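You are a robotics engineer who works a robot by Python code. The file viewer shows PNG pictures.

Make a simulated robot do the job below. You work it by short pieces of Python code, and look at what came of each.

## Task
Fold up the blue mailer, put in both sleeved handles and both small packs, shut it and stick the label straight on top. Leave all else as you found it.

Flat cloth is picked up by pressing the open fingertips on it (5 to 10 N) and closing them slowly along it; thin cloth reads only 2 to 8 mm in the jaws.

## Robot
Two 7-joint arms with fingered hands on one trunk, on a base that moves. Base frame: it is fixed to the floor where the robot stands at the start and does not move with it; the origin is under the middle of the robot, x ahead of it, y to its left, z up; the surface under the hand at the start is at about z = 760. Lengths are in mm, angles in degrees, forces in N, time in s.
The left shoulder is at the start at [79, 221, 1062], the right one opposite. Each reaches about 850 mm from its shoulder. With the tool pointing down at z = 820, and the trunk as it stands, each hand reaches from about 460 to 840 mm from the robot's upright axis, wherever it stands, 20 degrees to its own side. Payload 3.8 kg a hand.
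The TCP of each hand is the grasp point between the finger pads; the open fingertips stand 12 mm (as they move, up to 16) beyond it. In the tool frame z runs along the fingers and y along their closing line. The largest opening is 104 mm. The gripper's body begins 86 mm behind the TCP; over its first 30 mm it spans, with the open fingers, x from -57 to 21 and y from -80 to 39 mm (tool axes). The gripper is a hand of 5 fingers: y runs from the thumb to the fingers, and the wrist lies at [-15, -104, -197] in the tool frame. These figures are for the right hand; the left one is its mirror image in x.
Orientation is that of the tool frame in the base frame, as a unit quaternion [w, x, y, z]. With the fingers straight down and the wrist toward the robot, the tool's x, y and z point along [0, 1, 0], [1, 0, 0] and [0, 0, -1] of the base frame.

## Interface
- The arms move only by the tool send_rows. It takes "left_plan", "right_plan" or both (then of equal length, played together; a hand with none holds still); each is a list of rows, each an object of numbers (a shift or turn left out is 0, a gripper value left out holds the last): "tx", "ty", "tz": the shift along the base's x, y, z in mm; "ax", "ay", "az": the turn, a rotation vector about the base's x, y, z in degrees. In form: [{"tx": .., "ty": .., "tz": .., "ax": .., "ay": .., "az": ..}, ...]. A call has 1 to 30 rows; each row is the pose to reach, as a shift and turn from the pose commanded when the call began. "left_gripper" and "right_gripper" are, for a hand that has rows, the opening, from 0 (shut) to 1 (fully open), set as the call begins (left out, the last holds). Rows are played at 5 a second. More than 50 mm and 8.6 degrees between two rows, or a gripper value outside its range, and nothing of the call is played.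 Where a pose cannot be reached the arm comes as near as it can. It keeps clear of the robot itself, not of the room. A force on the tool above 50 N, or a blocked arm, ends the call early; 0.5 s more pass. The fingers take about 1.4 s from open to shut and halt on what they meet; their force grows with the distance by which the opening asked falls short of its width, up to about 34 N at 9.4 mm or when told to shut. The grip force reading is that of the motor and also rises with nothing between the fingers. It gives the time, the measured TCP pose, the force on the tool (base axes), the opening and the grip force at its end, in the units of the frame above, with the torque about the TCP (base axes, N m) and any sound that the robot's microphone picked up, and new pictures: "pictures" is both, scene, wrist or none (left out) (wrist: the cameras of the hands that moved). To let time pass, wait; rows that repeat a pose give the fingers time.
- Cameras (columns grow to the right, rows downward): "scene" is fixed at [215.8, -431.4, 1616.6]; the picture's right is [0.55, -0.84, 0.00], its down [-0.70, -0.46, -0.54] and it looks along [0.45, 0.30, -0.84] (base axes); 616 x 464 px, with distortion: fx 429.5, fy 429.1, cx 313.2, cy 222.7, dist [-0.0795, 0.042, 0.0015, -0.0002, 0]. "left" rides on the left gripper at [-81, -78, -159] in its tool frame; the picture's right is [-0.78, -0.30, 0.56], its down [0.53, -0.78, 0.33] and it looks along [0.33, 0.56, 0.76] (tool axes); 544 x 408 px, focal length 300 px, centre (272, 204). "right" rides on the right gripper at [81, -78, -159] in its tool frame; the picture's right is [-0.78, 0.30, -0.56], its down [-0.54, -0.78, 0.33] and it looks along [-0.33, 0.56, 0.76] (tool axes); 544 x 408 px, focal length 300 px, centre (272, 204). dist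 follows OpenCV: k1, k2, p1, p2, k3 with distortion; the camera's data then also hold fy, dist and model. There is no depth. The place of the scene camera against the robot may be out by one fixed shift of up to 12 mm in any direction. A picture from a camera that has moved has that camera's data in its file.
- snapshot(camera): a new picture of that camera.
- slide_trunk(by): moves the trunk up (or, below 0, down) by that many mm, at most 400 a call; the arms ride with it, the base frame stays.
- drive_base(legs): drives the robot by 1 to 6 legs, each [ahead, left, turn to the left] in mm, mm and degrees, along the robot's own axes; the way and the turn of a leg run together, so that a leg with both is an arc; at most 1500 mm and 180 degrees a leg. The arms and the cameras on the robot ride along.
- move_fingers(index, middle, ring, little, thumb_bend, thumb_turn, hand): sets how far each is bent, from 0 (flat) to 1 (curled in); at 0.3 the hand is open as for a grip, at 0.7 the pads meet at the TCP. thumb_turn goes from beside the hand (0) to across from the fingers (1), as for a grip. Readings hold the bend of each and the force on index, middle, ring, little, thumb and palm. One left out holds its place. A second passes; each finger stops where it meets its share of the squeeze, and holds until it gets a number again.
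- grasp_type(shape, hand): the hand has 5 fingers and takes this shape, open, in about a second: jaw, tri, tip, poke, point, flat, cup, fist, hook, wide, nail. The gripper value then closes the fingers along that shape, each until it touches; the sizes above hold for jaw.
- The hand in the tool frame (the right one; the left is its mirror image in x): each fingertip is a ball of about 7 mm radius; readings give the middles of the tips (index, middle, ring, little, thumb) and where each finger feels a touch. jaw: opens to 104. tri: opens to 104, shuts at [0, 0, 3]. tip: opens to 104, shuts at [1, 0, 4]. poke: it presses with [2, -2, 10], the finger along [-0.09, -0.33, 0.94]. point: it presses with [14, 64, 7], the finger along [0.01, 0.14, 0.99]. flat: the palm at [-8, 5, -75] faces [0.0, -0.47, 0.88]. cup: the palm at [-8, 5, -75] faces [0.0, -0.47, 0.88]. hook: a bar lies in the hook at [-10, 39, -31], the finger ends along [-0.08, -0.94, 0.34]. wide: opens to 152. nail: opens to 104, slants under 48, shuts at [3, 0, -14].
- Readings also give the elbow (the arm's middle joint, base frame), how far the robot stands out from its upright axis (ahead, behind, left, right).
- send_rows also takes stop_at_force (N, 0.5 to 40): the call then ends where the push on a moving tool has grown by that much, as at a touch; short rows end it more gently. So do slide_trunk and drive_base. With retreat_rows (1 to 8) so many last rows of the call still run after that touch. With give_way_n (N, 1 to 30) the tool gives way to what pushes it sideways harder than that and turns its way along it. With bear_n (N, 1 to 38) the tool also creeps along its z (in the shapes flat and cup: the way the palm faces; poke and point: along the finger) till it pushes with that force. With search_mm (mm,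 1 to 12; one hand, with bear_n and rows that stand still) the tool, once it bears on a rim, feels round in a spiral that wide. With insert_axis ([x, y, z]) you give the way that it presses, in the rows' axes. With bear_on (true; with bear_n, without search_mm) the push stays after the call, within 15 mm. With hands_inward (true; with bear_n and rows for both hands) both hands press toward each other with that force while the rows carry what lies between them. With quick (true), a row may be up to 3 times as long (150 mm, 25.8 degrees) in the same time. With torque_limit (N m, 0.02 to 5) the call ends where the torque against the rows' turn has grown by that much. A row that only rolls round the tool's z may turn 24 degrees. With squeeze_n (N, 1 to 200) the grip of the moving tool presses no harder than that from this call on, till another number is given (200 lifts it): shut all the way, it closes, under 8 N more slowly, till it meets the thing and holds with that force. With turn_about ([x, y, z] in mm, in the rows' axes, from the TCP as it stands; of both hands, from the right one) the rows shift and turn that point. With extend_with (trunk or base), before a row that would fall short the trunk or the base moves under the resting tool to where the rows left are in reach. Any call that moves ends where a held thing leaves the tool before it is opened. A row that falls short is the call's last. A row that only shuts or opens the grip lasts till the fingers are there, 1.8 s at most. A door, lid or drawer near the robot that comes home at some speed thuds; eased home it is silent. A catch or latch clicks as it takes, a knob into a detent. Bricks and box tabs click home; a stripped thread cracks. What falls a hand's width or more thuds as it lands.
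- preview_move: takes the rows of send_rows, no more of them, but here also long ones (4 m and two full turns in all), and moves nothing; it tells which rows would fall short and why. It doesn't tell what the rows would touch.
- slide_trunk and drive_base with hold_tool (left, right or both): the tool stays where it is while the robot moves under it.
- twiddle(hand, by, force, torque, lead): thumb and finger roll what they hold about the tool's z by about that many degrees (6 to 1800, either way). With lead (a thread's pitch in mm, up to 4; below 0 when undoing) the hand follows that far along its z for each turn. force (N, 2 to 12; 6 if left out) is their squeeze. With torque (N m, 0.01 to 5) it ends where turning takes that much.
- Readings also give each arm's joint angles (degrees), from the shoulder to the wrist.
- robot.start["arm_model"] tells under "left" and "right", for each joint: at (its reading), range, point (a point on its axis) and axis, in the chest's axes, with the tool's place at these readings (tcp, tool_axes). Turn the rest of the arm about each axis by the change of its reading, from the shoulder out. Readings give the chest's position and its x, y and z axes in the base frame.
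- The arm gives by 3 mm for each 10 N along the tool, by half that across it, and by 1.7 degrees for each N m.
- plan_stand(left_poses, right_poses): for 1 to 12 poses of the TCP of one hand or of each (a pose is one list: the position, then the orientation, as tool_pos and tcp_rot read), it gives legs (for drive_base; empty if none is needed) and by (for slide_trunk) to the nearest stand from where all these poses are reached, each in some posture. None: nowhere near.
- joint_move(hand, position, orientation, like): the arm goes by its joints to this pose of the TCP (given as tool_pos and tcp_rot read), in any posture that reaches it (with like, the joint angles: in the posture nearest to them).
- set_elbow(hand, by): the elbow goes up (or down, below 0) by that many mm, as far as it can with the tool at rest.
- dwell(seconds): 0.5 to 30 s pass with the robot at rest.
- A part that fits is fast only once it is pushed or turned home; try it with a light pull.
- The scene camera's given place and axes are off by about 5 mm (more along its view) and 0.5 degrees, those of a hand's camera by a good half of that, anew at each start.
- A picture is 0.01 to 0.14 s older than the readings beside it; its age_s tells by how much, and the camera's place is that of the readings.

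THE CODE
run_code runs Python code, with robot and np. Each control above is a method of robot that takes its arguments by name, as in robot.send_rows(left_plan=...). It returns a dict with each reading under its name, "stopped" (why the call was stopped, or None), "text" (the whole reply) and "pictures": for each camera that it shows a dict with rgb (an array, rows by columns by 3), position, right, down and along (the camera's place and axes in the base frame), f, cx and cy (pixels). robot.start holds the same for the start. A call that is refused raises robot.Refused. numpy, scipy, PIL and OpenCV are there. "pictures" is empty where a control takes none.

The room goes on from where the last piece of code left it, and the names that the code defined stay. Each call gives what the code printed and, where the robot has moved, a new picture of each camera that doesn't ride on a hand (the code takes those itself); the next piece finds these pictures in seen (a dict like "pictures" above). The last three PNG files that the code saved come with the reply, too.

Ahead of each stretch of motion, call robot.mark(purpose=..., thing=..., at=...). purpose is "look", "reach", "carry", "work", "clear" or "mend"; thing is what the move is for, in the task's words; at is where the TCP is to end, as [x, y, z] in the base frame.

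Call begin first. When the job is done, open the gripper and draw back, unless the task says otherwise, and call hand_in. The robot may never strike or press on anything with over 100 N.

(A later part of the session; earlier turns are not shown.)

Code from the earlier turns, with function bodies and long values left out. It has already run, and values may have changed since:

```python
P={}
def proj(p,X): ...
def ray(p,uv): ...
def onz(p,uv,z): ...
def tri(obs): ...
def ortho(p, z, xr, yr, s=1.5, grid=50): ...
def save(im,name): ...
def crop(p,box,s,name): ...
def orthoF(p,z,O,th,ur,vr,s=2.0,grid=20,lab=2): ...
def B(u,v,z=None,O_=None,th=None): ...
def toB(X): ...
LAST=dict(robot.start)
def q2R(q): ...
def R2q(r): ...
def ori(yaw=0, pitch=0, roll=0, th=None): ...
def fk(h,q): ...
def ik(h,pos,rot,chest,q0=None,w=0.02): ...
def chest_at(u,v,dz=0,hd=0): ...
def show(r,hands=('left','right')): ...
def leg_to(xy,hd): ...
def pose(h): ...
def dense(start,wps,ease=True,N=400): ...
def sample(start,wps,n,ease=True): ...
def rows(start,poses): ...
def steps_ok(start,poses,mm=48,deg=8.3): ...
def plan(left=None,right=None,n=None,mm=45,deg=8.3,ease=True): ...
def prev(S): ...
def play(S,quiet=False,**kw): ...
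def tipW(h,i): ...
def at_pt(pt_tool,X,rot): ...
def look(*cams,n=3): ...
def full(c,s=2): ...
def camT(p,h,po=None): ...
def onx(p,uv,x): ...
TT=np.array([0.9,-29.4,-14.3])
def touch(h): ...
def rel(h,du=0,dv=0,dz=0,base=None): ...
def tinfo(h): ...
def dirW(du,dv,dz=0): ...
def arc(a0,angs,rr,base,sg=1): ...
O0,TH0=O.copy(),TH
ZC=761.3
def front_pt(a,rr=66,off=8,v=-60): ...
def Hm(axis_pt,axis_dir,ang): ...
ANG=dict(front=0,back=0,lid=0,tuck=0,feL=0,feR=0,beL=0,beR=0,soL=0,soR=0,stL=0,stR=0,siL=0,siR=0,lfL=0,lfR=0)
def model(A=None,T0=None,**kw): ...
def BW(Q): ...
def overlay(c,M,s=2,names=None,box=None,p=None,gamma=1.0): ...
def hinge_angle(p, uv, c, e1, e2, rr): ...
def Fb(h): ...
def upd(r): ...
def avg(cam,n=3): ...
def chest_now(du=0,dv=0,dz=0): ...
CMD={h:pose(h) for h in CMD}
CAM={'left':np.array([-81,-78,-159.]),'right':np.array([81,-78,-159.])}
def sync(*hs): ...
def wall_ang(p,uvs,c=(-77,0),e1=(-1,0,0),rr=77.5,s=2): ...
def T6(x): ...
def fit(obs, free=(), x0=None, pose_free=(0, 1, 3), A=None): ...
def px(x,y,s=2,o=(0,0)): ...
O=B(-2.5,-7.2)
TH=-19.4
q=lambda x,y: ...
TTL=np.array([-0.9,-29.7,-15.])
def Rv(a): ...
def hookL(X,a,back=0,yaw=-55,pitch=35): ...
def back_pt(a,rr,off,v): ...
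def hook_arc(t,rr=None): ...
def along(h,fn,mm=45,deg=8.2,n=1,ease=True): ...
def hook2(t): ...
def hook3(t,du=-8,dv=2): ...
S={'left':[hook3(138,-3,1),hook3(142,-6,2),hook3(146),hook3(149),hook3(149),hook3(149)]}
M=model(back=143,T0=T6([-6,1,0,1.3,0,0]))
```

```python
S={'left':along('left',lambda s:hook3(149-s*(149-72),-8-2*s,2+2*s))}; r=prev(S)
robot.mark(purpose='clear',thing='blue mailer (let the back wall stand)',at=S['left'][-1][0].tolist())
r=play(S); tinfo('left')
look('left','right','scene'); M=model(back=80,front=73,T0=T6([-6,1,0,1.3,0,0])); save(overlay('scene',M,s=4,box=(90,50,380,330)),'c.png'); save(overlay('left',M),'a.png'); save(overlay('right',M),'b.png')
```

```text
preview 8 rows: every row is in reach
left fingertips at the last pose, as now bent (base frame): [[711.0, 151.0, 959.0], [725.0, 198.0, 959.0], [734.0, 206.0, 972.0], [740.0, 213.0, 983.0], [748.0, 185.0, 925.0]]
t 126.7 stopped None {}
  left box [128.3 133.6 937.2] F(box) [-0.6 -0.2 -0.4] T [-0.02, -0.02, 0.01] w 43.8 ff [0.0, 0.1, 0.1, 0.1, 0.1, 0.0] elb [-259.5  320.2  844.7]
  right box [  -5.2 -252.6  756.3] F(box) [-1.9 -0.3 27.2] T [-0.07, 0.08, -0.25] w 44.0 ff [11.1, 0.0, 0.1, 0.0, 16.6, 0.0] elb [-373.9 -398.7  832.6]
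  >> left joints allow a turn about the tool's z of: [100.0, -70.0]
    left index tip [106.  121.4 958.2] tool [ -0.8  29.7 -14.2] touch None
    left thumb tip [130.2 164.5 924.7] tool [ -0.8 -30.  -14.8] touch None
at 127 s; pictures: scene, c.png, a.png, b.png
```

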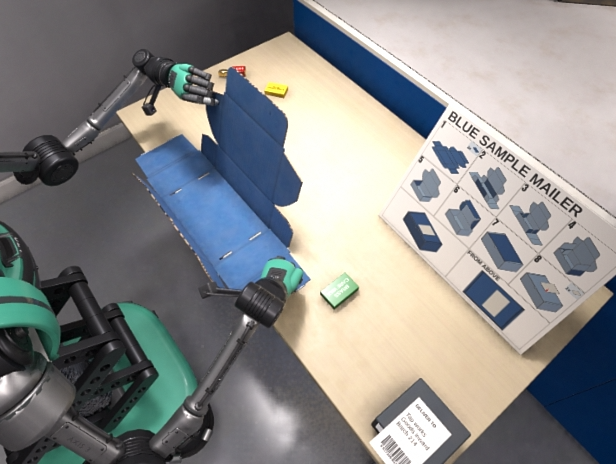

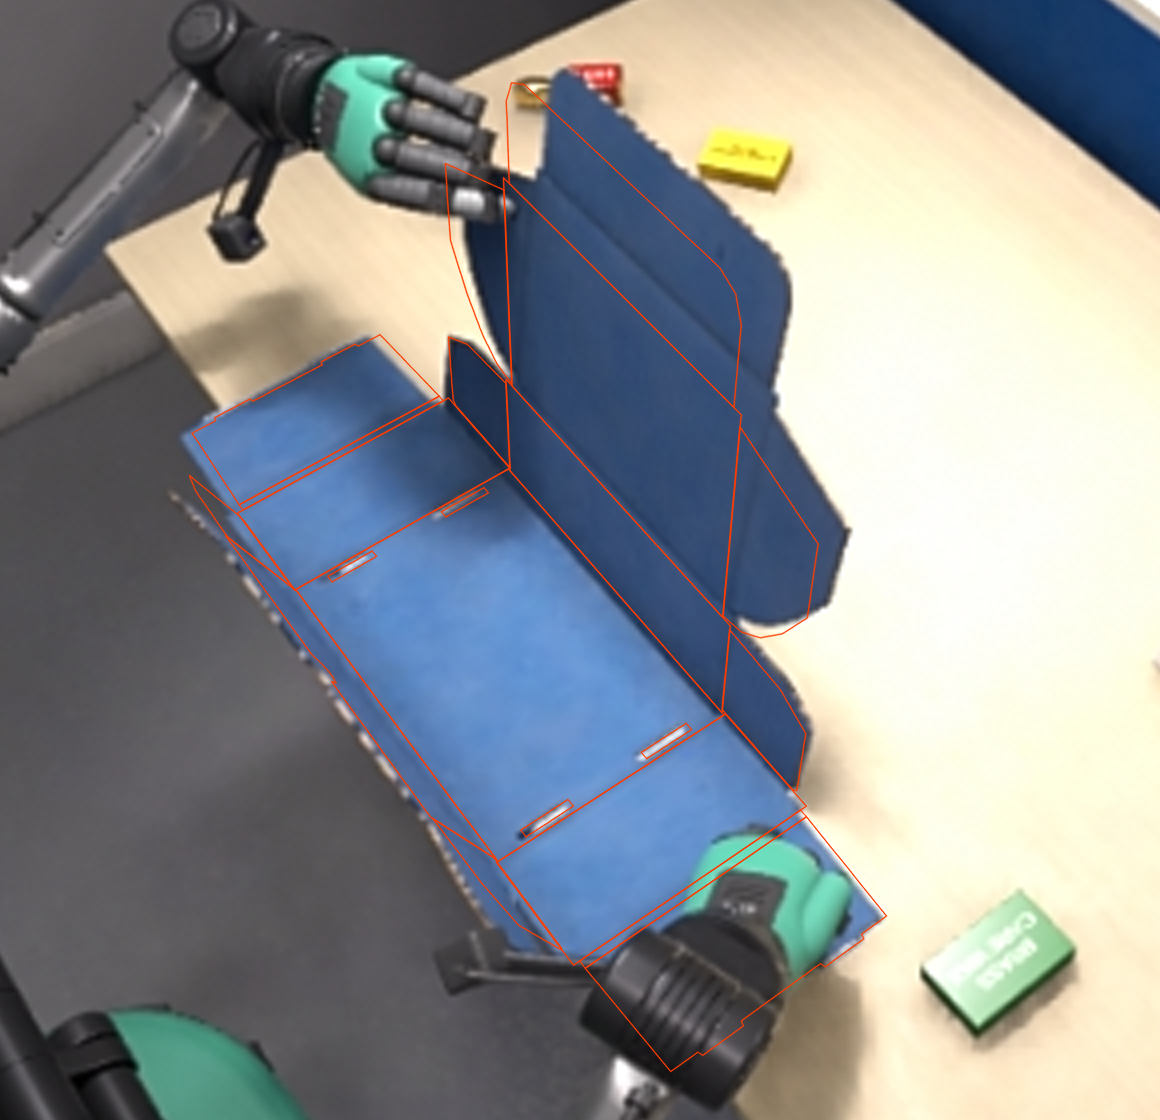

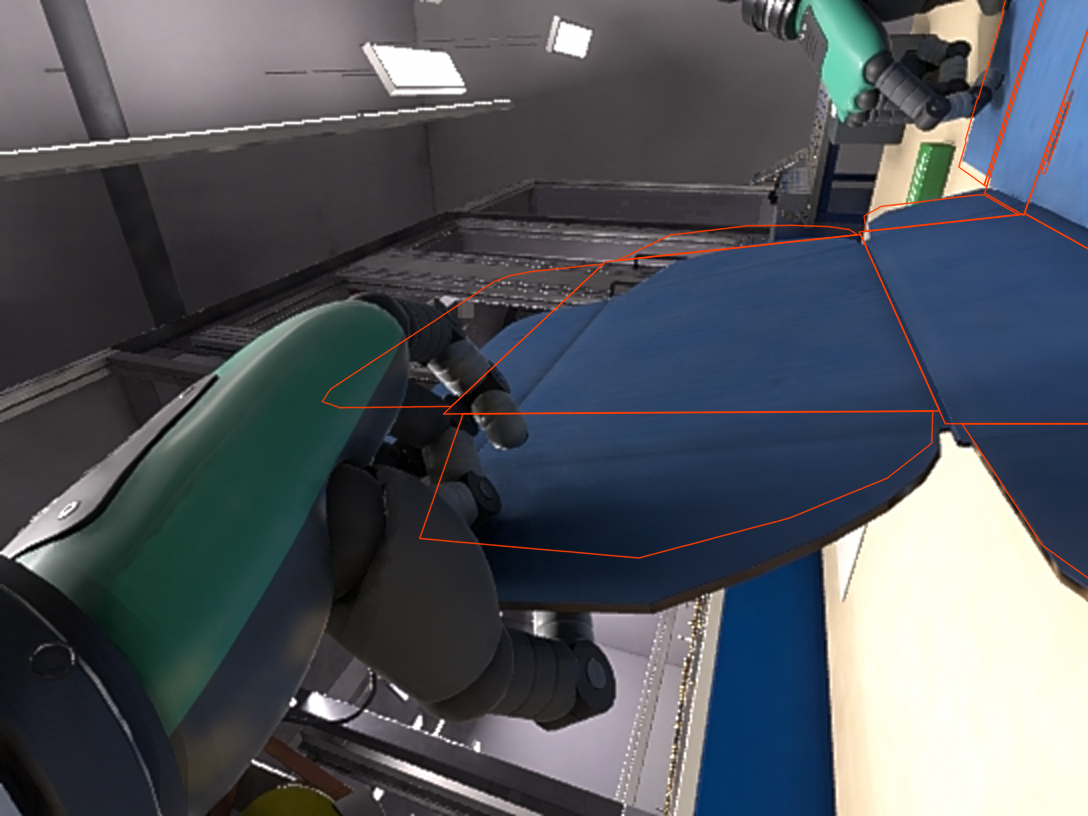

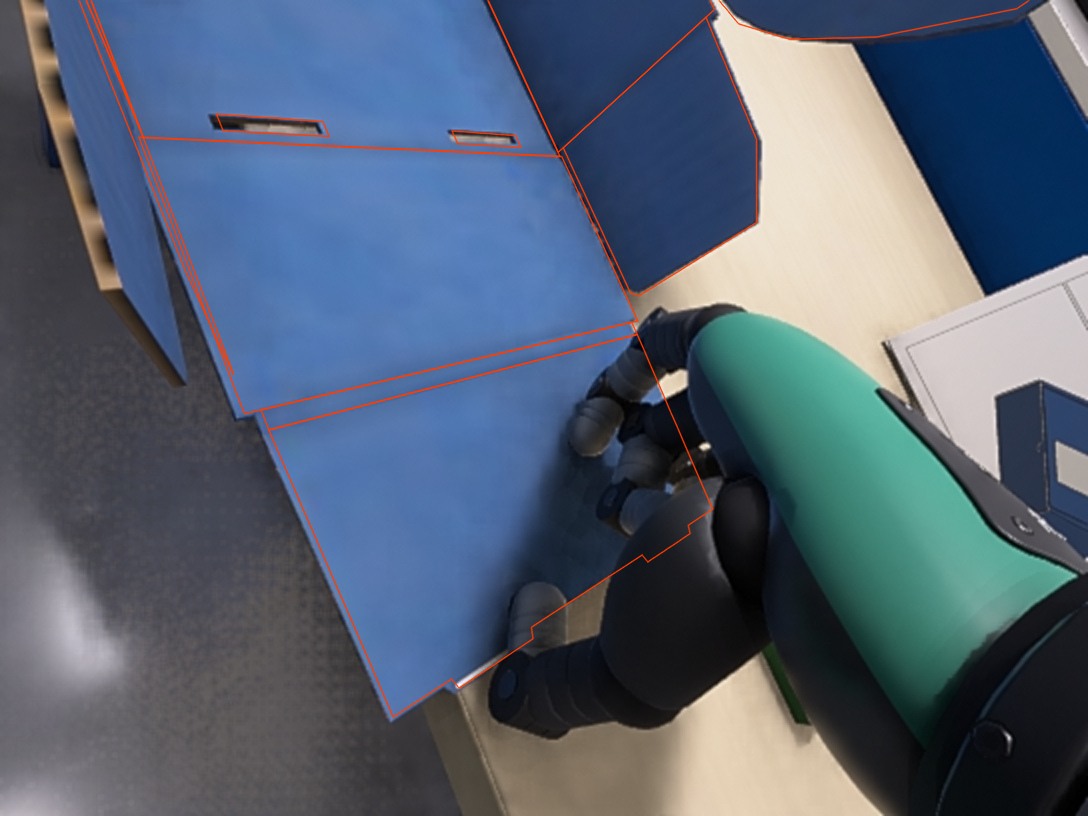

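```python
sc=P['scene'];rc=P['right'];lc=P['left']; q=lambda x,y:px(x,y,4,(90,50))
obs=[(sc,'siL',10,q(371,337)),(sc,'siL',1,q(182,436)),(sc,'siR',10,q(884,917)),(sc,'lfR',5,q(850,528)),(sc,'lfR',4,q(829,604)),(sc,'lid',2,q(541,178)),(sc,'lid',1,q(777,402)),(sc,'beL',3,q(449,336)),(sc,'beR',3,q(812,735)),(sc,'feL',3,q(168,492)),
 (rc,'siR',1,px(392,720)),(rc,'soR',1,px(238,418)),(rc,'beR',3,px(757,222)),(rc,'beR',4,px(762,143)),(rc,'beR',5,px(712,20)),(rc,'feR',3,px(112,290)),(rc,'feR',2,px(180,385)),(rc,'slotRb',1,px(209,116)),(rc,'slotRa',1,px(514,134)),
 (lc,'lfL',4,px(655,607)),(lc,'lfL',0,px(940,436)),(lc,'beL',5,px(968,445)),(lc,'beL',4,px(1060,578)),(lc,'lid',0,px(866,243))]
b,a=fit(obs,free=('back','lid','beL','beR','lfL','front','feL','feR'),pose_free=(0,1,3),A=dict(ANG,back=78,front=72))
def setframe(b,a=None):
    global O,TH
    O=B(b[0],b[1]); TH=TH+b[3]
    if a: ANG.update(a)
    print('frame',O,round(TH,2))
setframe(b,a)
def tableedge(v):  # u of the table's front edge at v (box frame)
    e0=toB(B(-171.5,0,None,O0,TH0)); e1=toB(B(-166.5,290,None,O0,TH0)); return e0[0]+(e1[0]-e0[0])*(v-e0[1])/(e1[1]-e0[1])
print([round(tableedge(v),1) for v in (-270,0,270)],'robot',toB(LAST['robot x, y, heading'][:2]),LAST['robot x, y, heading'][2]-TH)
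```

```text
pose [-10.2   0.9   0.    2.1   0.    0. ] {'back': np.float64(71.4), 'lid': np.float64(2.7), 'beL': np.float64(-2.3), 'beR': np.float64(0.3), 'lfL': np.float64(-0.0), 'front': np.float64(74.2), 'feL': np.float64(-8.4), 'feR': np.float64(-7.8)} res [[-0.7, 0.3], [-0.3, 0.7], [-0.0, -0.7], [0.1, -0.5], [0.2, -0.0], [-1.5, -2.5], [0.2, -1.1], [1.2, -0.3], [0.3, -2.1], [-0.0, -0.0], [0.3, 0.3], [0.3, 0.1], [0.6, -0.5], [-1.4, -1.1], [-1.1, 1.8], [-0.2, -0.9], [0.5, 2.1], [-1.4, -0.8], [-2.5, -0.7], [-0.6, 0.1], [-0.4, -1.2], [0.4, -0.2], [-3.2, -0.3], [-2.1, 3.4]]
frame [562.3  76.7] -17.32
[np.float64(-53.6), np.float64(-45.8), np.float64(-37.9)] robot [-494.4   17.5] -0.5780789431348872
at 127 s; pictures: none, as the robot has not moved
```

```python
ANG.update(lfL=0,beL=0,beR=0)
IO={'right':np.array([0.7,58.4,1.6]),'left':np.array([-0.7,58.4,1.6])}   # open index tip
TH_={'right':TT,'left':TTL}
SG={'left':1,'right':-1}
def inner_pt(s,phi,u,rr=66,off=8,vc=201):
    a=np.radians(phi); return np.array([u,s*(vc+rr*np.cos(a)+off*np.sin(a)),ZC+rr*np.sin(a)-off*np.cos(a)])
def pre_pose(h,phi,u=-56):
    s=SG[h]; f=np.clip(phi/135,0,1)
    return at_pt(TH_[h],inner_pt(s,phi,u),ori(-s*(76+12*f),34+16*f,0))
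sync('left')
def cmd_guess(h,mmN=0.55):
    p,r=pose(h); F=np.array(LAST[h+'_force']); CMD[h]=(p-np.array([0,0,F[2]*mmN]),r)
cmd_guess('right')
rotB=ori(88,-3,0); Bw=at_pt(IO['right'],(20,141,782),rotB)
A0=pre_pose('left',-4)
Lw=[rel('left',0,42,0),at_pt(TTL,(-10,290,850),ori(-78,34,0)),at_pt(TTL,(-56,308,775),A0[1]),at_pt(TTL,(-56,303,749),A0[1]),A0]
Rw=[rel('right',0,0,45),at_pt(IO['right'],(20,-60,815),ori(70,-2,0)),at_pt(IO['right'],(20,125,800),rotB),Bw]
S=plan(left=Lw,right=Rw,mm=45); r=prev(S)
for (p,qq),(p2,q2) in zip(S['left'],S['right']): print('Lth',toB(p+qq.apply(TTL)),'Lidx',toB(p+qq.apply([0,30,-14])),'Lcam',toB(p+qq.apply(CAM['left'])),'| Ridx',toB(p2+q2.apply(IO['right'])),'Rth',toB(p2+q2.apply([0,-59,2])),'Rcam',toB(p2+q2.apply(CAM['right'])),'Rlit',toB(p2+q2.apply([-50,15,-45])))
for ph in (0,45,90,135): print(ph,ik('left',*pre_pose('left',ph),chest_now(),LAST['left_joint angles']))
```

```text
preview 14 rows: every row is in reach
left fingertips at the last pose, as now bent (base frame): [[585.0, 298.0, 782.0], [597.0, 344.0, 790.0], [614.0, 350.0, 795.0], [626.0, 354.0, 800.0], [588.0, 348.0, 749.0]]
right fingertips at the last pose, as now bent (base frame): [[612.0, 180.0, 798.0], [612.0, 147.0, 834.0], [626.0, 139.0, 841.0], [637.0, 134.0, 847.0], [594.0, 123.0, 803.0]]
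Lth [145.9 184.2 924.8] Lidx [121.  141.9 958.9] Lcam [ 23.6 298.3 886. ] | Ridx [  40.4 -215.8  763.7] Rth [ -49.7 -291.1  762.2] Rcam [-118.1 -240.3  922.2] Rlit [  38.5 -282.5  810.4]
Lth [145.3 204.9 924.8] Lidx [121.4 162.5 959.3] Lcam [ 21.8 319.  889.8] | Ridx [  40.4 -215.8  784.6] Rth [ -49.7 -291.1  783.1] Rcam [-118.1 -240.3  943.1] Rlit [  38.5 -282.5  831.4]
Lth [139.2 220.3 923.3] Lidx [119.  177.  959.2] Lcam [ 12.2 334.  902.7] | Ridx [  37.4 -206.9  793.8] Rth [ -46.4 -289.1  793.1] Rcam [-117.9 -243.2  953.2] Rlit [  41.1 -273.2  840.8]
Lth [126.  234.7 919.1] Lidx [110.3 190.5 956.1] Lcam [ -3.3 347.6 915.1] | Ridx [  33.8 -184.4  802.1] Rth [ -41.7 -274.3  802.4] Rcam [-116.3 -234.5  962.7] Rlit [  44.1 -249.8  849.4]
Lth [105.7 247.6 911.6] Lidx [ 95.  202.5 949.2] Lcam [-23.9 359.3 926. ] | Ridx [  29.8 -149.9  808.9] Rth [ -35.8 -247.3  810.2] Rcam [-113.1 -214.6  970.9] Rlit [  47.3 -213.6  856.5]
Lth [ 79.7 258.9 900.9] Lidx [ 74.3 212.8 938.5] Lcam [-47.8 368.8 934.5] | Ridx [  25.5 -108.5  813.4] Rth [ -28.8 -212.5  815.8] Rcam [-108.2 -187.5  976.8] Rlit [  50.3 -169.4  861.3]
Lth [ 50.6 268.8 887.3] Lidx [ 50.5 221.8 924.1] Lcam [-72.3 376.5 940.3] | Ridx [ 21.  -67.5 815. ] Rth [ -21.1 -177.   818.5] Rcam [-101.7 -160.2  980. ] Rlit [  52.9 -124.9  863.1]
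Lth [ 21.5 278.1 871.5] Lidx [ 26.7 230.2 906.9] Lcam [-94.  383.1 943. ] | Ridx [ 19.3 -30.2 814.5] Rth [ -14.3 -142.6  818.6] Rcam [ -95.6 -131.3  980.1] Rlit [ 55.6 -84.8 862.8]
Lth [ -4.1 287.4 854.6] Lidx [  6.  238.8 887.8] Lcam [-110.3  389.5  942.8] | Ridx [ 20.2   9.8 813.1] Rth [  -6.1 -104.5  817.5] Rcam [-87.9 -97.8 979.1] Rlit [ 60.  -42.2 861.4]
Lth [-28.7 297.8 830.4] Lidx [-16.9 249.2 862.9] Lcam [-133.3  397.9  922.7] | Ridx [ 21.5  48.5 810.6] Rth [  2.1 -67.1 815.4] Rcam [-79.8 -64.9 977. ] Rlit [ 64.4  -0.8 859.1]
Lth [-51.2 306.4 795.3] Lidx [-38.6 257.9 827.9] Lcam [-157.3  404.8  887.7] | Ridx [ 22.1  82.4 807.2] Rth [  9.2 -34.2 812.4] Rcam [-72.7 -36.  974.1] Rlit [ 67.7  35.6 855.8]
Lth [-56.  306.7 760.3] Lidx [-43.  258.4 792.9] Lcam [-162.9  404.3  852.7] | Ridx [ 21.5 109.2 803.2] Rth [ 14.2  -7.9 808.8] Rcam [-67.4 -13.2 970.5] Rlit [ 69.2  64.8 852. ]
Lth [-56.  294.3 748.8] Lidx [-43.  245.9 781.4] Lcam [-162.9  391.9  841.2] | Ridx [ 20.  128.5 798.3] Rth [ 16.6  11.3 804. ] Rcam [-64.7   3.5 965.8] Rlit [ 69.2  85.8 847.1]
Lth [-56.  266.3 748.7] Lidx [-43.  217.9 781.3] Lcam [-162.9  363.9  841.1] | Ridx [ 20. 141. 782.] Rth [ 16.6  23.8 787.7] Rcam [-64.7  16.1 949.5] Rlit [ 69.2  98.4 830.8]
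0 (array([  9.2,  34.2,  10.7, 102.2, 103.8, -81.9, -74.9]), np.float64(0.007008619783151859), np.float64(0.0023740731970661585))
45 (array([ 12.6,  35.5,  10.7, 104.2, 110.6, -84.2, -71.6]), np.float64(0.0070513346153352795), np.float64(0.002230924095998195))
90 (array([ 15.8,  34.6,   5.5, 106.3, 114.5, -81.7, -69.9]), np.float64(0.006749254077971016), np.float64(0.0022092198792593694))
135 (array([ 18. ,  30.9,  -1.9, 103.8, 116.1, -79.7, -74.2]), np.float64(0.005874303042744214), np.float64(0.0019488907744382058))
at 127 s; pictures: scene
```

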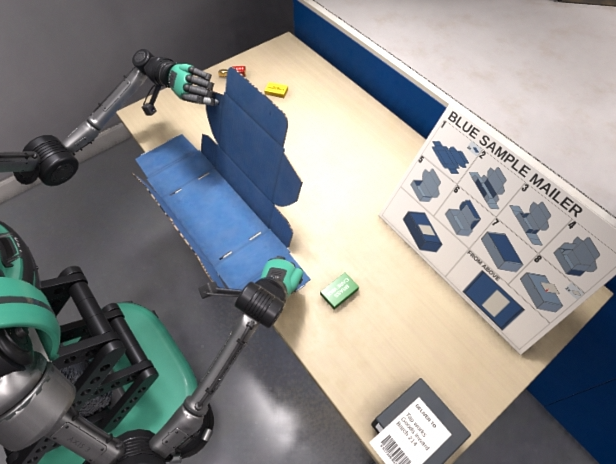

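```python
print(ANG)
print({h:(toB(CMD[h][0])) for h in CMD})
for i in range(len(S['left'])): print(i,toB(S['left'][i][0]).round(0),toB(S['right'][i][0]).round(0))
print(LAST['text'])
```

```text
{'front': np.float64(74.22400573698849), 'back': np.float64(71.36585302883032), 'lid': np.float64(2.693411764273259), 'tuck': 0, 'feL': np.float64(-8.376390196536372), 'feR': np.float64(-7.843336091027397), 'beL': 0, 'beR': 0, 'soL': 0, 'soR': 0, 'stL': 0, 'stR': 0, 'siL': 0, 'siR': 0, 'lfL': 0, 'lfR': 0}
{'left': array([143.2, 127.5, 937.2]), 'right': array([  -4.2, -253.5,  741.3])}
0 [143. 153. 937.] [  -4. -254.  765.]
1 [143. 174. 937.] [  -4. -254.  786.]
2 [138. 189. 935.] [  -4. -248.  795.]
3 [127. 203. 930.] [  -3. -229.  804.]
4 [108. 216. 922.] [  -3. -199.  811.]
5 [ 84. 227. 910.] [  -1. -160.  816.]
6 [ 56. 237. 895.] [   0. -122.  819.]
7 [ 28. 246. 878.] [  3. -86. 818.]
8 [  3. 255. 859.] [  7. -47. 817.]
9 [-21. 266. 835.] [ 12.  -9. 815.]
10 [-43. 274. 799.] [ 16.  24. 812.]
11 [-47. 275. 765.] [ 18.  51. 808.]
12 [-47. 262. 753.] [ 19.  70. 803.]
13 [-47. 234. 753.] [ 19.  83. 787.]
time_s: 0.0
left_tool_pos: [449.2, 265.0, 973.4]
left_tcp_rot: [0.0, 0.707, 0.707, 0.0]
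left_force: [-0.5, -0.3, -0.1]
left_ft_torque: [-0.01, -0.01, 0.0]
left_width: 103.5
left_grip_force: 0.1
left_shape: jaw
left_bend: [0.3, 0.3, 0.3, 0.3, 0.3, 0.97]
left_finger forces: [0.0, 0.0, 0.0, 0.0, 0.1, 0.1]
left_fingertips: [[-6.1, 57.7, 3.1], [10.5, 58.5, 4.0], [28.1, 60.5, -0.2], [42.9, 57.0, -18.6], [0.0, -59.0, 1.6]]
left_joint angles: [47.6, 48.5, -0.5, 135.1, 55.5, -114.9, 36.1]
left_elbow: [212.3, 441.1, 919.8]
right_tool_pos: [581.7, -140.0, 913.9]
right_tcp_rot: [0.0, 0.707, 0.707, 0.0]
right_force: [0.0, -0.1, -0.1]
right_ft_torque: [-0.03, -0.02, -0.03]
right_width: 103.5
right_grip_force: 0.0
right_shape: jaw
right_bend: [0.3, 0.3, 0.3, 0.3, 0.3, 0.97]
right_finger forces: [0.0, 0.0, 0.1, 0.0, 0.0, 0.0]
right_fingertips: [[5.9, 57.3, 3.1], [-10.6, 58.1, 4.2], [-28.1, 58.6, 0.3], [-42.9, 56.7, -18.9], [0.1, -59.3, 2.4]]
right_joint angles: [56.6, 14.6, -20.8, 110.1, 16.5, -109.4, 25.7]
right_elbow: [291.6, -284.1, 870.9]
trunk travel left (down, up): [-150.0, 306.0]
robot x, y, heading: [-0.3, -3.0, -0.1]
stands out: [656.0, 329.0, 519.0, 349.0]
chest position: [41.1, -0.1, 1071.8]
chest axes: [[0.97, 0.0, -0.243], [0.0, 1.0, -0.0001], [0.243, 0.0001, 0.97]]
at 127 s; pictures: none, as the robot has not moved
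```

```python
look('scene','left','right')
M=model()
save(overlay('scene',M,s=3),'scene.png'); full('left',2); full('right',2)
for k in LAST:
    if k not in('text','pictures'): print(k,LAST[k])
```

```text
stopped None
time_s 126.7
left_tool_pos [737.0, 155.8, 937.2]
left_tcp_rot [0.442, 0.796, -0.189, 0.368]
left_force [-0.6, 0.0, -0.4]
left_ft_torque [-0.02, -0.02, 0.01]
left_width 43.8
left_grip_force 0.0
left_shape nail
left_bend [0.61, 0.93, 0.95, 0.96, 0.41, 1.0]
left_finger forces [0.0, 0.1, 0.1, 0.1, 0.1, 0.0]
left_fingertips [[-0.8, 29.7, -14.2], [9.1, -3.7, -47.8], [24.0, -6.9, -55.2], [37.8, -8.2, -61.8], [-0.8, -30.0, -14.8]]
left_joint angles [47.0, 18.6, -2.1, 81.9, 105.8, -74.9, -114.5]
left_elbow [433.2, 460.7, 844.7]
right_tool_pos [482.8, -164.1, 756.3]
right_tcp_rot [0.007, 0.558, 0.83, 0.001]
right_force [-1.9, 0.3, 27.2]
right_ft_torque [-0.07, 0.08, -0.25]
right_width 44.0
right_grip_force 0.0
right_shape nail
right_bend [0.62, 0.93, 0.95, 0.96, 0.4, 1.0]
right_finger forces [11.1, 0.0, 0.1, 0.0, 16.6, 0.0]
right_fingertips [[1.2, 30.1, -13.8], [-8.6, -3.2, -48.0], [-24.3, -7.4, -54.9], [-36.8, -8.2, -61.0], [0.5, -30.0, -14.9]]
right_joint angles [17.1, 38.3, 2.9, 115.6, 57.4, -80.0, -23.6]
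right_elbow [86.5, -179.4, 832.6]
trunk travel left (down, up) [-150.0, 307.0]
robot x, y, heading [95.5, 240.6, -17.9]
stands out [663.0, 382.0, 374.0, 475.0]
chest position [129.9, 229.5, 1071.3]
chest axes [[0.9232, -0.2994, -0.2408], [0.3082, 0.9513, -0.0014], [0.2295, -0.073, 0.9706]]
arm_model {'left': {'at': [47.61, 48.54, -0.54, 135.08, 55.48, -114.89, 36.15], 'range': [[-66.0, 170.0], [-23.0, 147.0], [-147.0, 147.0], [2.0, 144.0], [-164.0, 164.0], [-115.0, 115.0], [-172.0, 172.0]], 'point': [[39.6, 152.0, 0.2], [39.6, 221.0, 0.2], [82.5, 286.7, -38.9], [202.6, 439.7, -108.4], [241.0, 399.1, -14.8], [270.6, 279.7, 171.3], [313.4, 279.7, 136.7]], 'axis': [[0.0, -1.0, -0.0001], [0.6739, 0.0, 0.7388], [-0.4892, -0.7494, 0.4462], [0.5473, -0.6621, -0.512], [-0.1331, 0.5351, -0.8342], [-0.3706, -0.8075, -0.4589], [-0.7778, -0.0001, 0.6285]], 'slides': [False, False, False, False, False, False, False], 'tcp': [419.9, 264.7, 5.3], 'tool_axes': [[-0.0001, 1.0, 0.0001], [0.97, 0.0, 0.243], [0.243, 0.0001, -0.97]]}, 'right': {'at': [56.57, 14.56, -20.8, 110.11, 16.51, -109.41, 25.68], 'range': [[-66.0, 170.0], [-23.0, 147.0], [-147.0, 147.0], [2.0, 144.0], [-164.0, 164.0], [-115.0, 115.0], [-172.0, 172.0]], 'point': [[39.6, -152.1, 0.2], [39.6, -221.2, 0.2], [110.4, -243.2, -46.5], [293.0, -284.4, -133.8], [350.4, -244.9, -49.9], [411.8, -153.7, 144.1], [454.6, -153.7, 109.6]], 'axis': [[0.0, -1.0, -0.0001], [-0.5506, 0.0, -0.8347], [0.8079, -0.2513, -0.533], [-0.0006, -0.9048, 0.4258], [0.2755, 0.4091, 0.8699], [0.2726, -0.901, 0.3374], [0.7778, 0.0, -0.6285]], 'slides': [False, False, False, False, False, False, False], 'tcp': [561.0, -138.7, -21.8], 'tool_axes': [[-0.0003, 1.0, -0.0004], [0.97, 0.0003, 0.243], [0.243, -0.0003, -0.97]]}}
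left joints allow a turn about the tool's z of [100.0, -70.0]
right joints allow a turn about the tool's z of [140.0, -170.0]
left_still pressing with 24
left_touch None
right_touch [[5.6, 26.8, -6.6], None, None, None, [-3.0, -25.0, -6.8]]
stopped in row 6 (right hand) the force on the tool changed by as much as was asked; the commanded pose now lies on the row's line, as far along as the tool got
stopped in row 3 (right hand) the force on the tool changed by as much as was asked; the commanded pose now lies on the row's line, as far along as the tool got
right_still pressing with 28
at 127 s; pictures: scene.png, left.png, right.png
```

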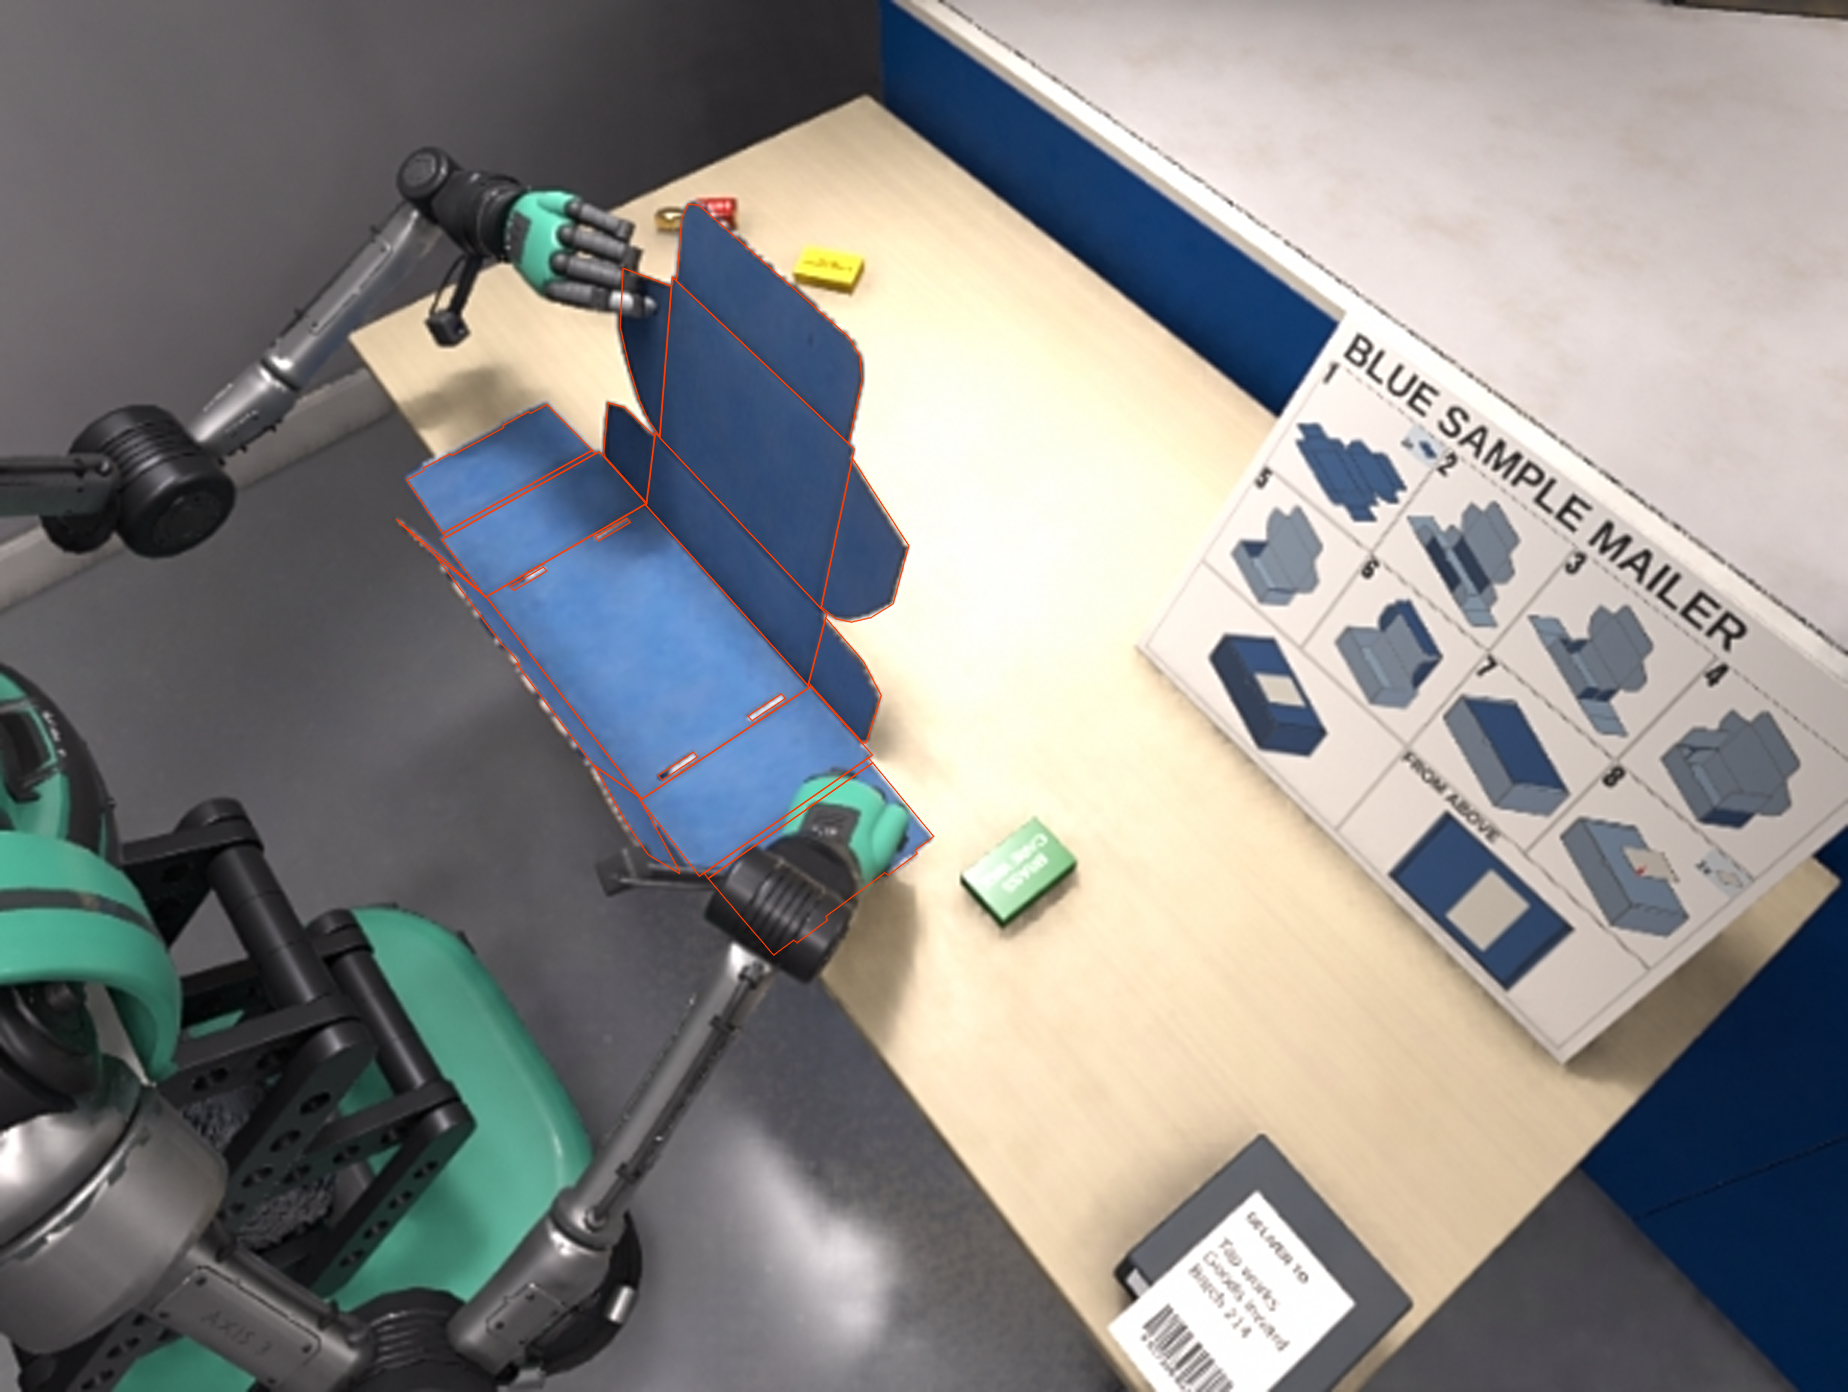

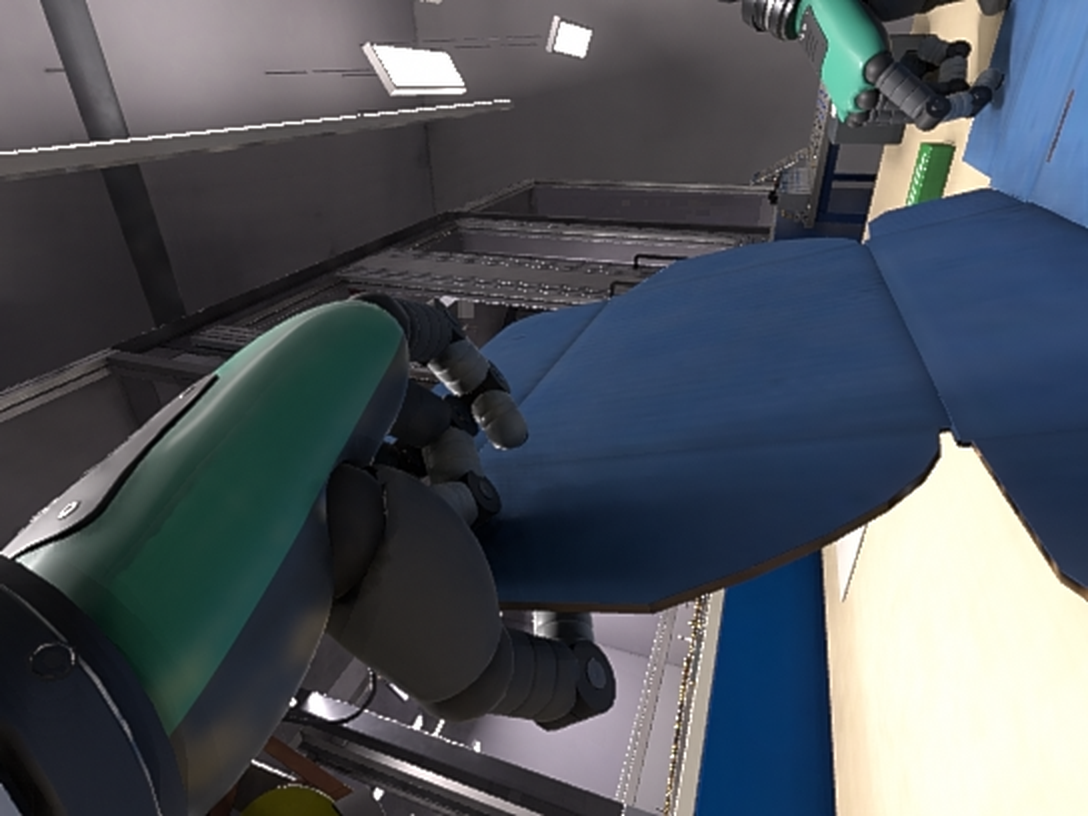

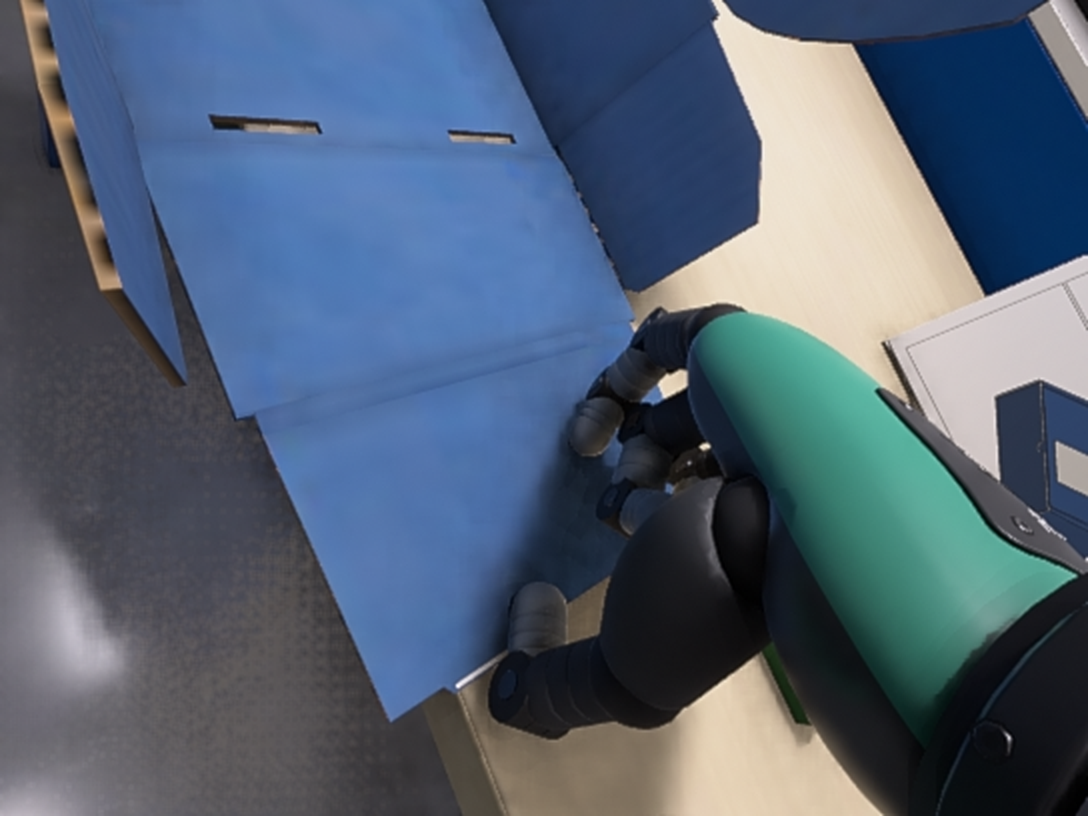

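```python
for i,z in enumerate((775,794,803,808)):
    p,r=S['right'][i]; S['right'][i]=(np.array([p[0],p[1],z]),r)
print(steps_ok(CMD['right'],S['right']))
robot.mark(purpose='reach',thing='blue mailer, left inner side wall',at=[float(x) for x in S['left'][-1][0]])
r=play(S,right_gripper=1.0); sync()
tinfo('left');tinfo('right')
look('scene','left','right')
save(overlay('scene',model(),s=4,box=(80,60,340,320)),'scene.png'); save(overlay('left',model(),s=2),'left.png'); save(overlay('right',model(),s=2),'right.png')
```

```text
True
t 130.5 stopped None {}
  left box [-47.8 234.4 754.3] F(box) [-0.3  0.1 -0.8] T [0.01, 0.02, -0.04] w 43.8 ff [0.0, 0.0, 0.0, 0.0, 0.0, 0.1] elb [-406.1  415.   831.2]
  right box [ 18.   82.9 786.4] F(box) [ 0.6 -0.  -0.1] T [0.01, -0.01, -0.01] w 103.9 ff [0.1, 0.0, 0.1, 0.0, 0.1, 0.0] elb [-186.5 -231.1  885. ]
  >> left joints allow a turn about the tool's z of: [120.0, -150.0]
  >> right joints allow a turn about the tool's z of: [110.0, -80.0]
    left index tip [-44.4 218.1 782.7] tool [ -0.8  29.7 -14.2] touch None
    left thumb tip [-56.5 266.4 749.8] tool [ -0.8 -30.  -14.8] touch None
    right index tip [ 18.9 140.6 780.9] tool [ 0.6 57.9  2. ] touch None
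    right thumb tip [ 16.8  23.1 787.3] tool [ -0.3 -59.8   2.7] touch None
at 131 s; pictures: scene, scene.png, left.png, right.png
```

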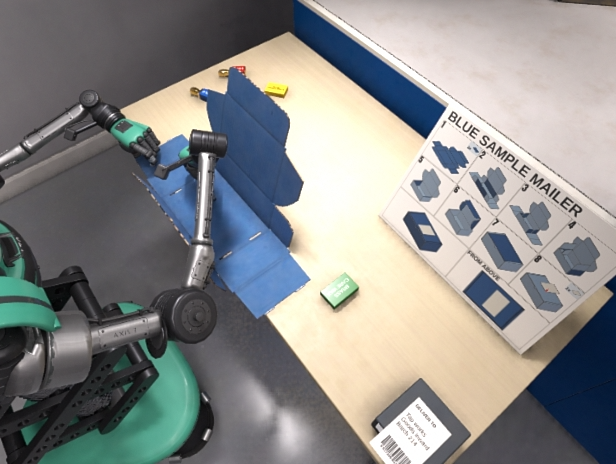

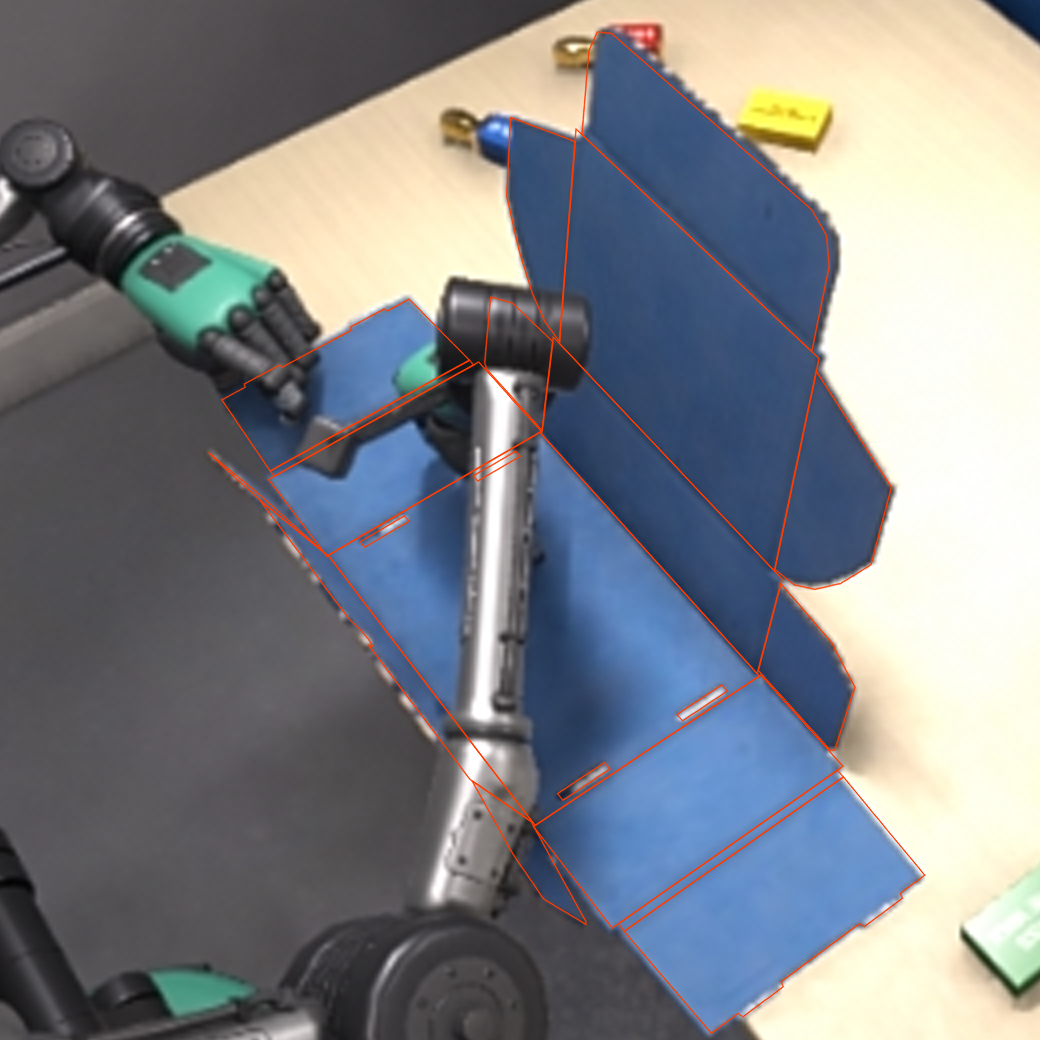

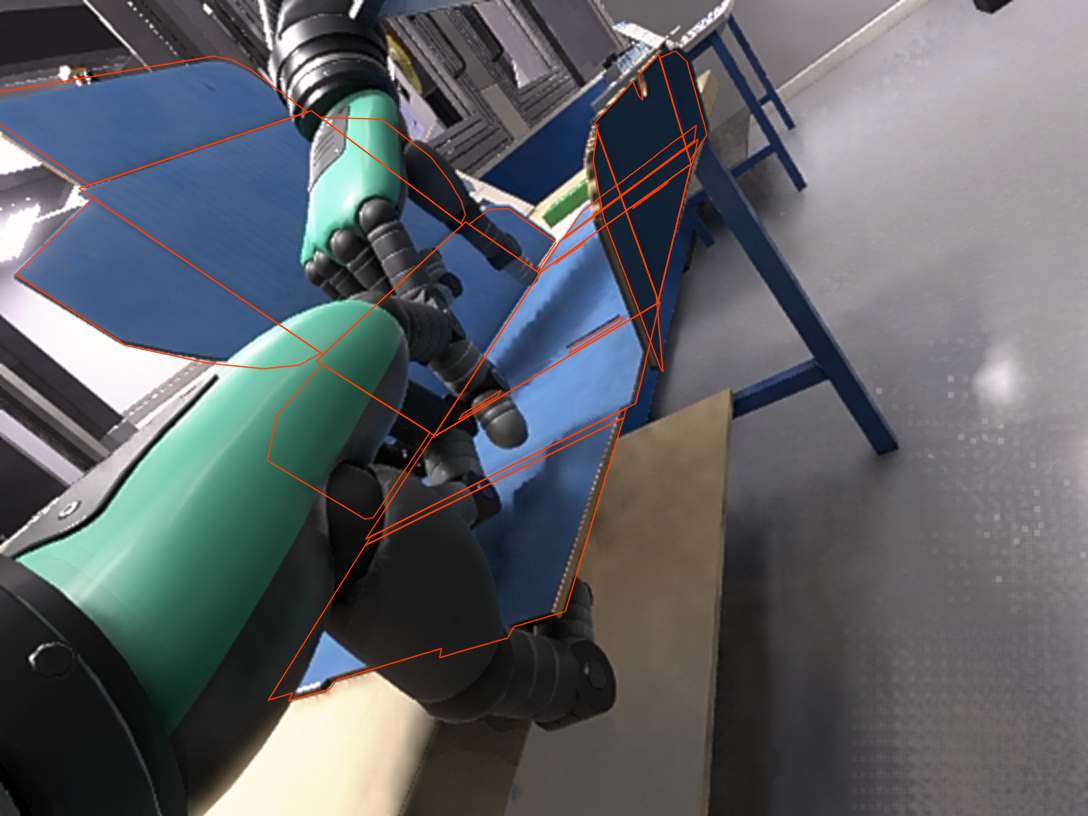

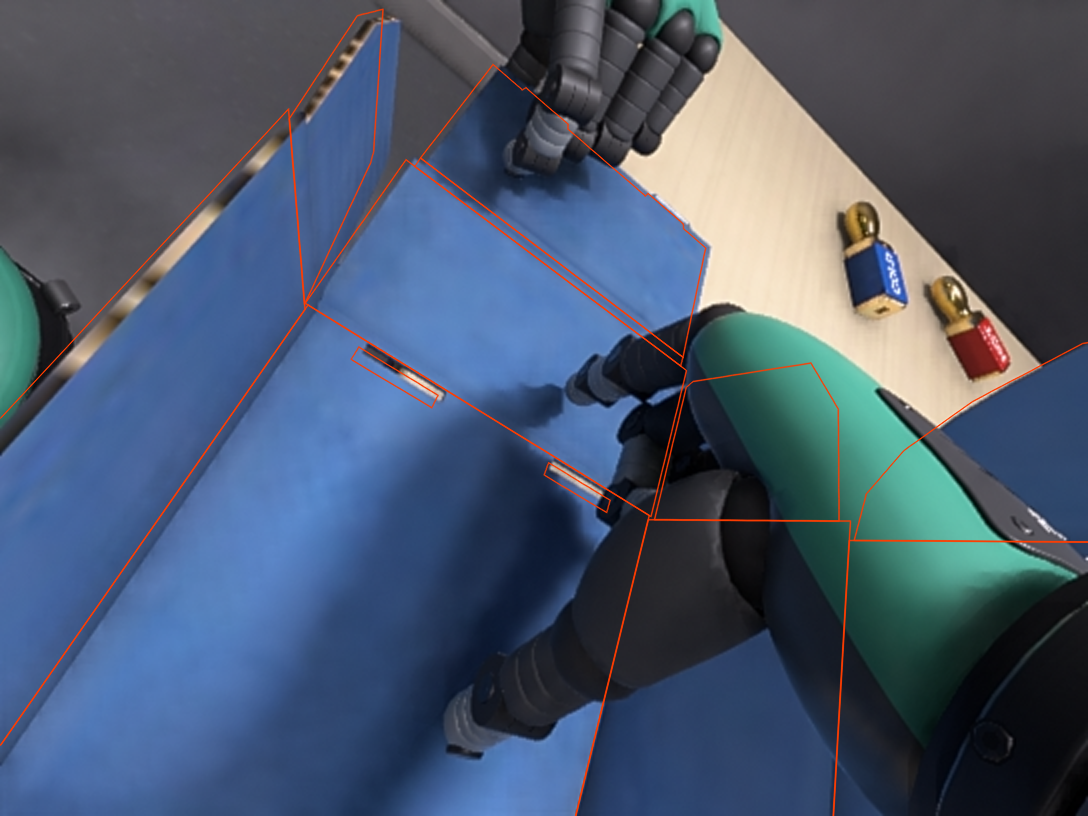

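```python
g=rel('right',dz=-11)
robot.mark(purpose='work',thing='blue mailer, hold the left outer wall down',at=[float(x) for x in g[0]])
r=play({'right':[g]})
r=play({'right':[CMD['right']]*4},bear_n=25,bear_on=True)
tinfo('right')
```

```text
t 131.1 stopped None {}
  left box [-47.6 234.4 754. ] F(box) [ 0.5 -0.4 -0.6] T [0.0, -0.02, -0.02] w 43.8 ff [0.0, 0.0, 0.0, 0.1, 0.0, 0.0] elb [-406.1  415.   831.2]
  right box [ 17.2  83.8 774.8] F(box) [0.9 0.1 0.3] T [0.01, 0.0, 0.01] w 103.9 ff [0.4, 0.0, 0.0, 0.0, 0.0, 0.0] elb [-193.3 -233.6  881.6]
  >> right joints allow a turn about the tool's z of: [120.0, -70.0]
t 132.4 stopped None {}
  left box [-47.5 232.5 753.9] F(box) [ 0.7 -0.3 -0.1] T [-0.01, 0.01, 0.02] w 43.8 ff [0.1, 0.0, 0.1, 0.0, 0.0, 0.0] elb [-406.1  415.   831.2]
  right box [ 16.4  82.9 770.7] F(box) [-0.6 -6.8 21.1] T [1.1, -0.34, 0.03] w 98.5 ff [19.9, 0.1, 0.1, 0.0, 1.6, 0.0] elb [-195.7 -239.3  873.8]
  >> right joints allow a turn about the tool's z of: [120.0, -70.0]
    right index tip [ 18.8 142.1 767.2] tool [-0.9 59.3  2.5] touch (array([ 16.8, 145.5, 763.5]), 'rel', array([-1.9,  3.4, -3.8]))
    right thumb tip [ 14.5  22.2 770.8] tool [  0.4 -60.7   0.9] touch (array([ 15.2,  23. , 763.9]), 'rel', array([ 0.7,  0.9, -6.9]))
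at 132 s; pictures: scene
```

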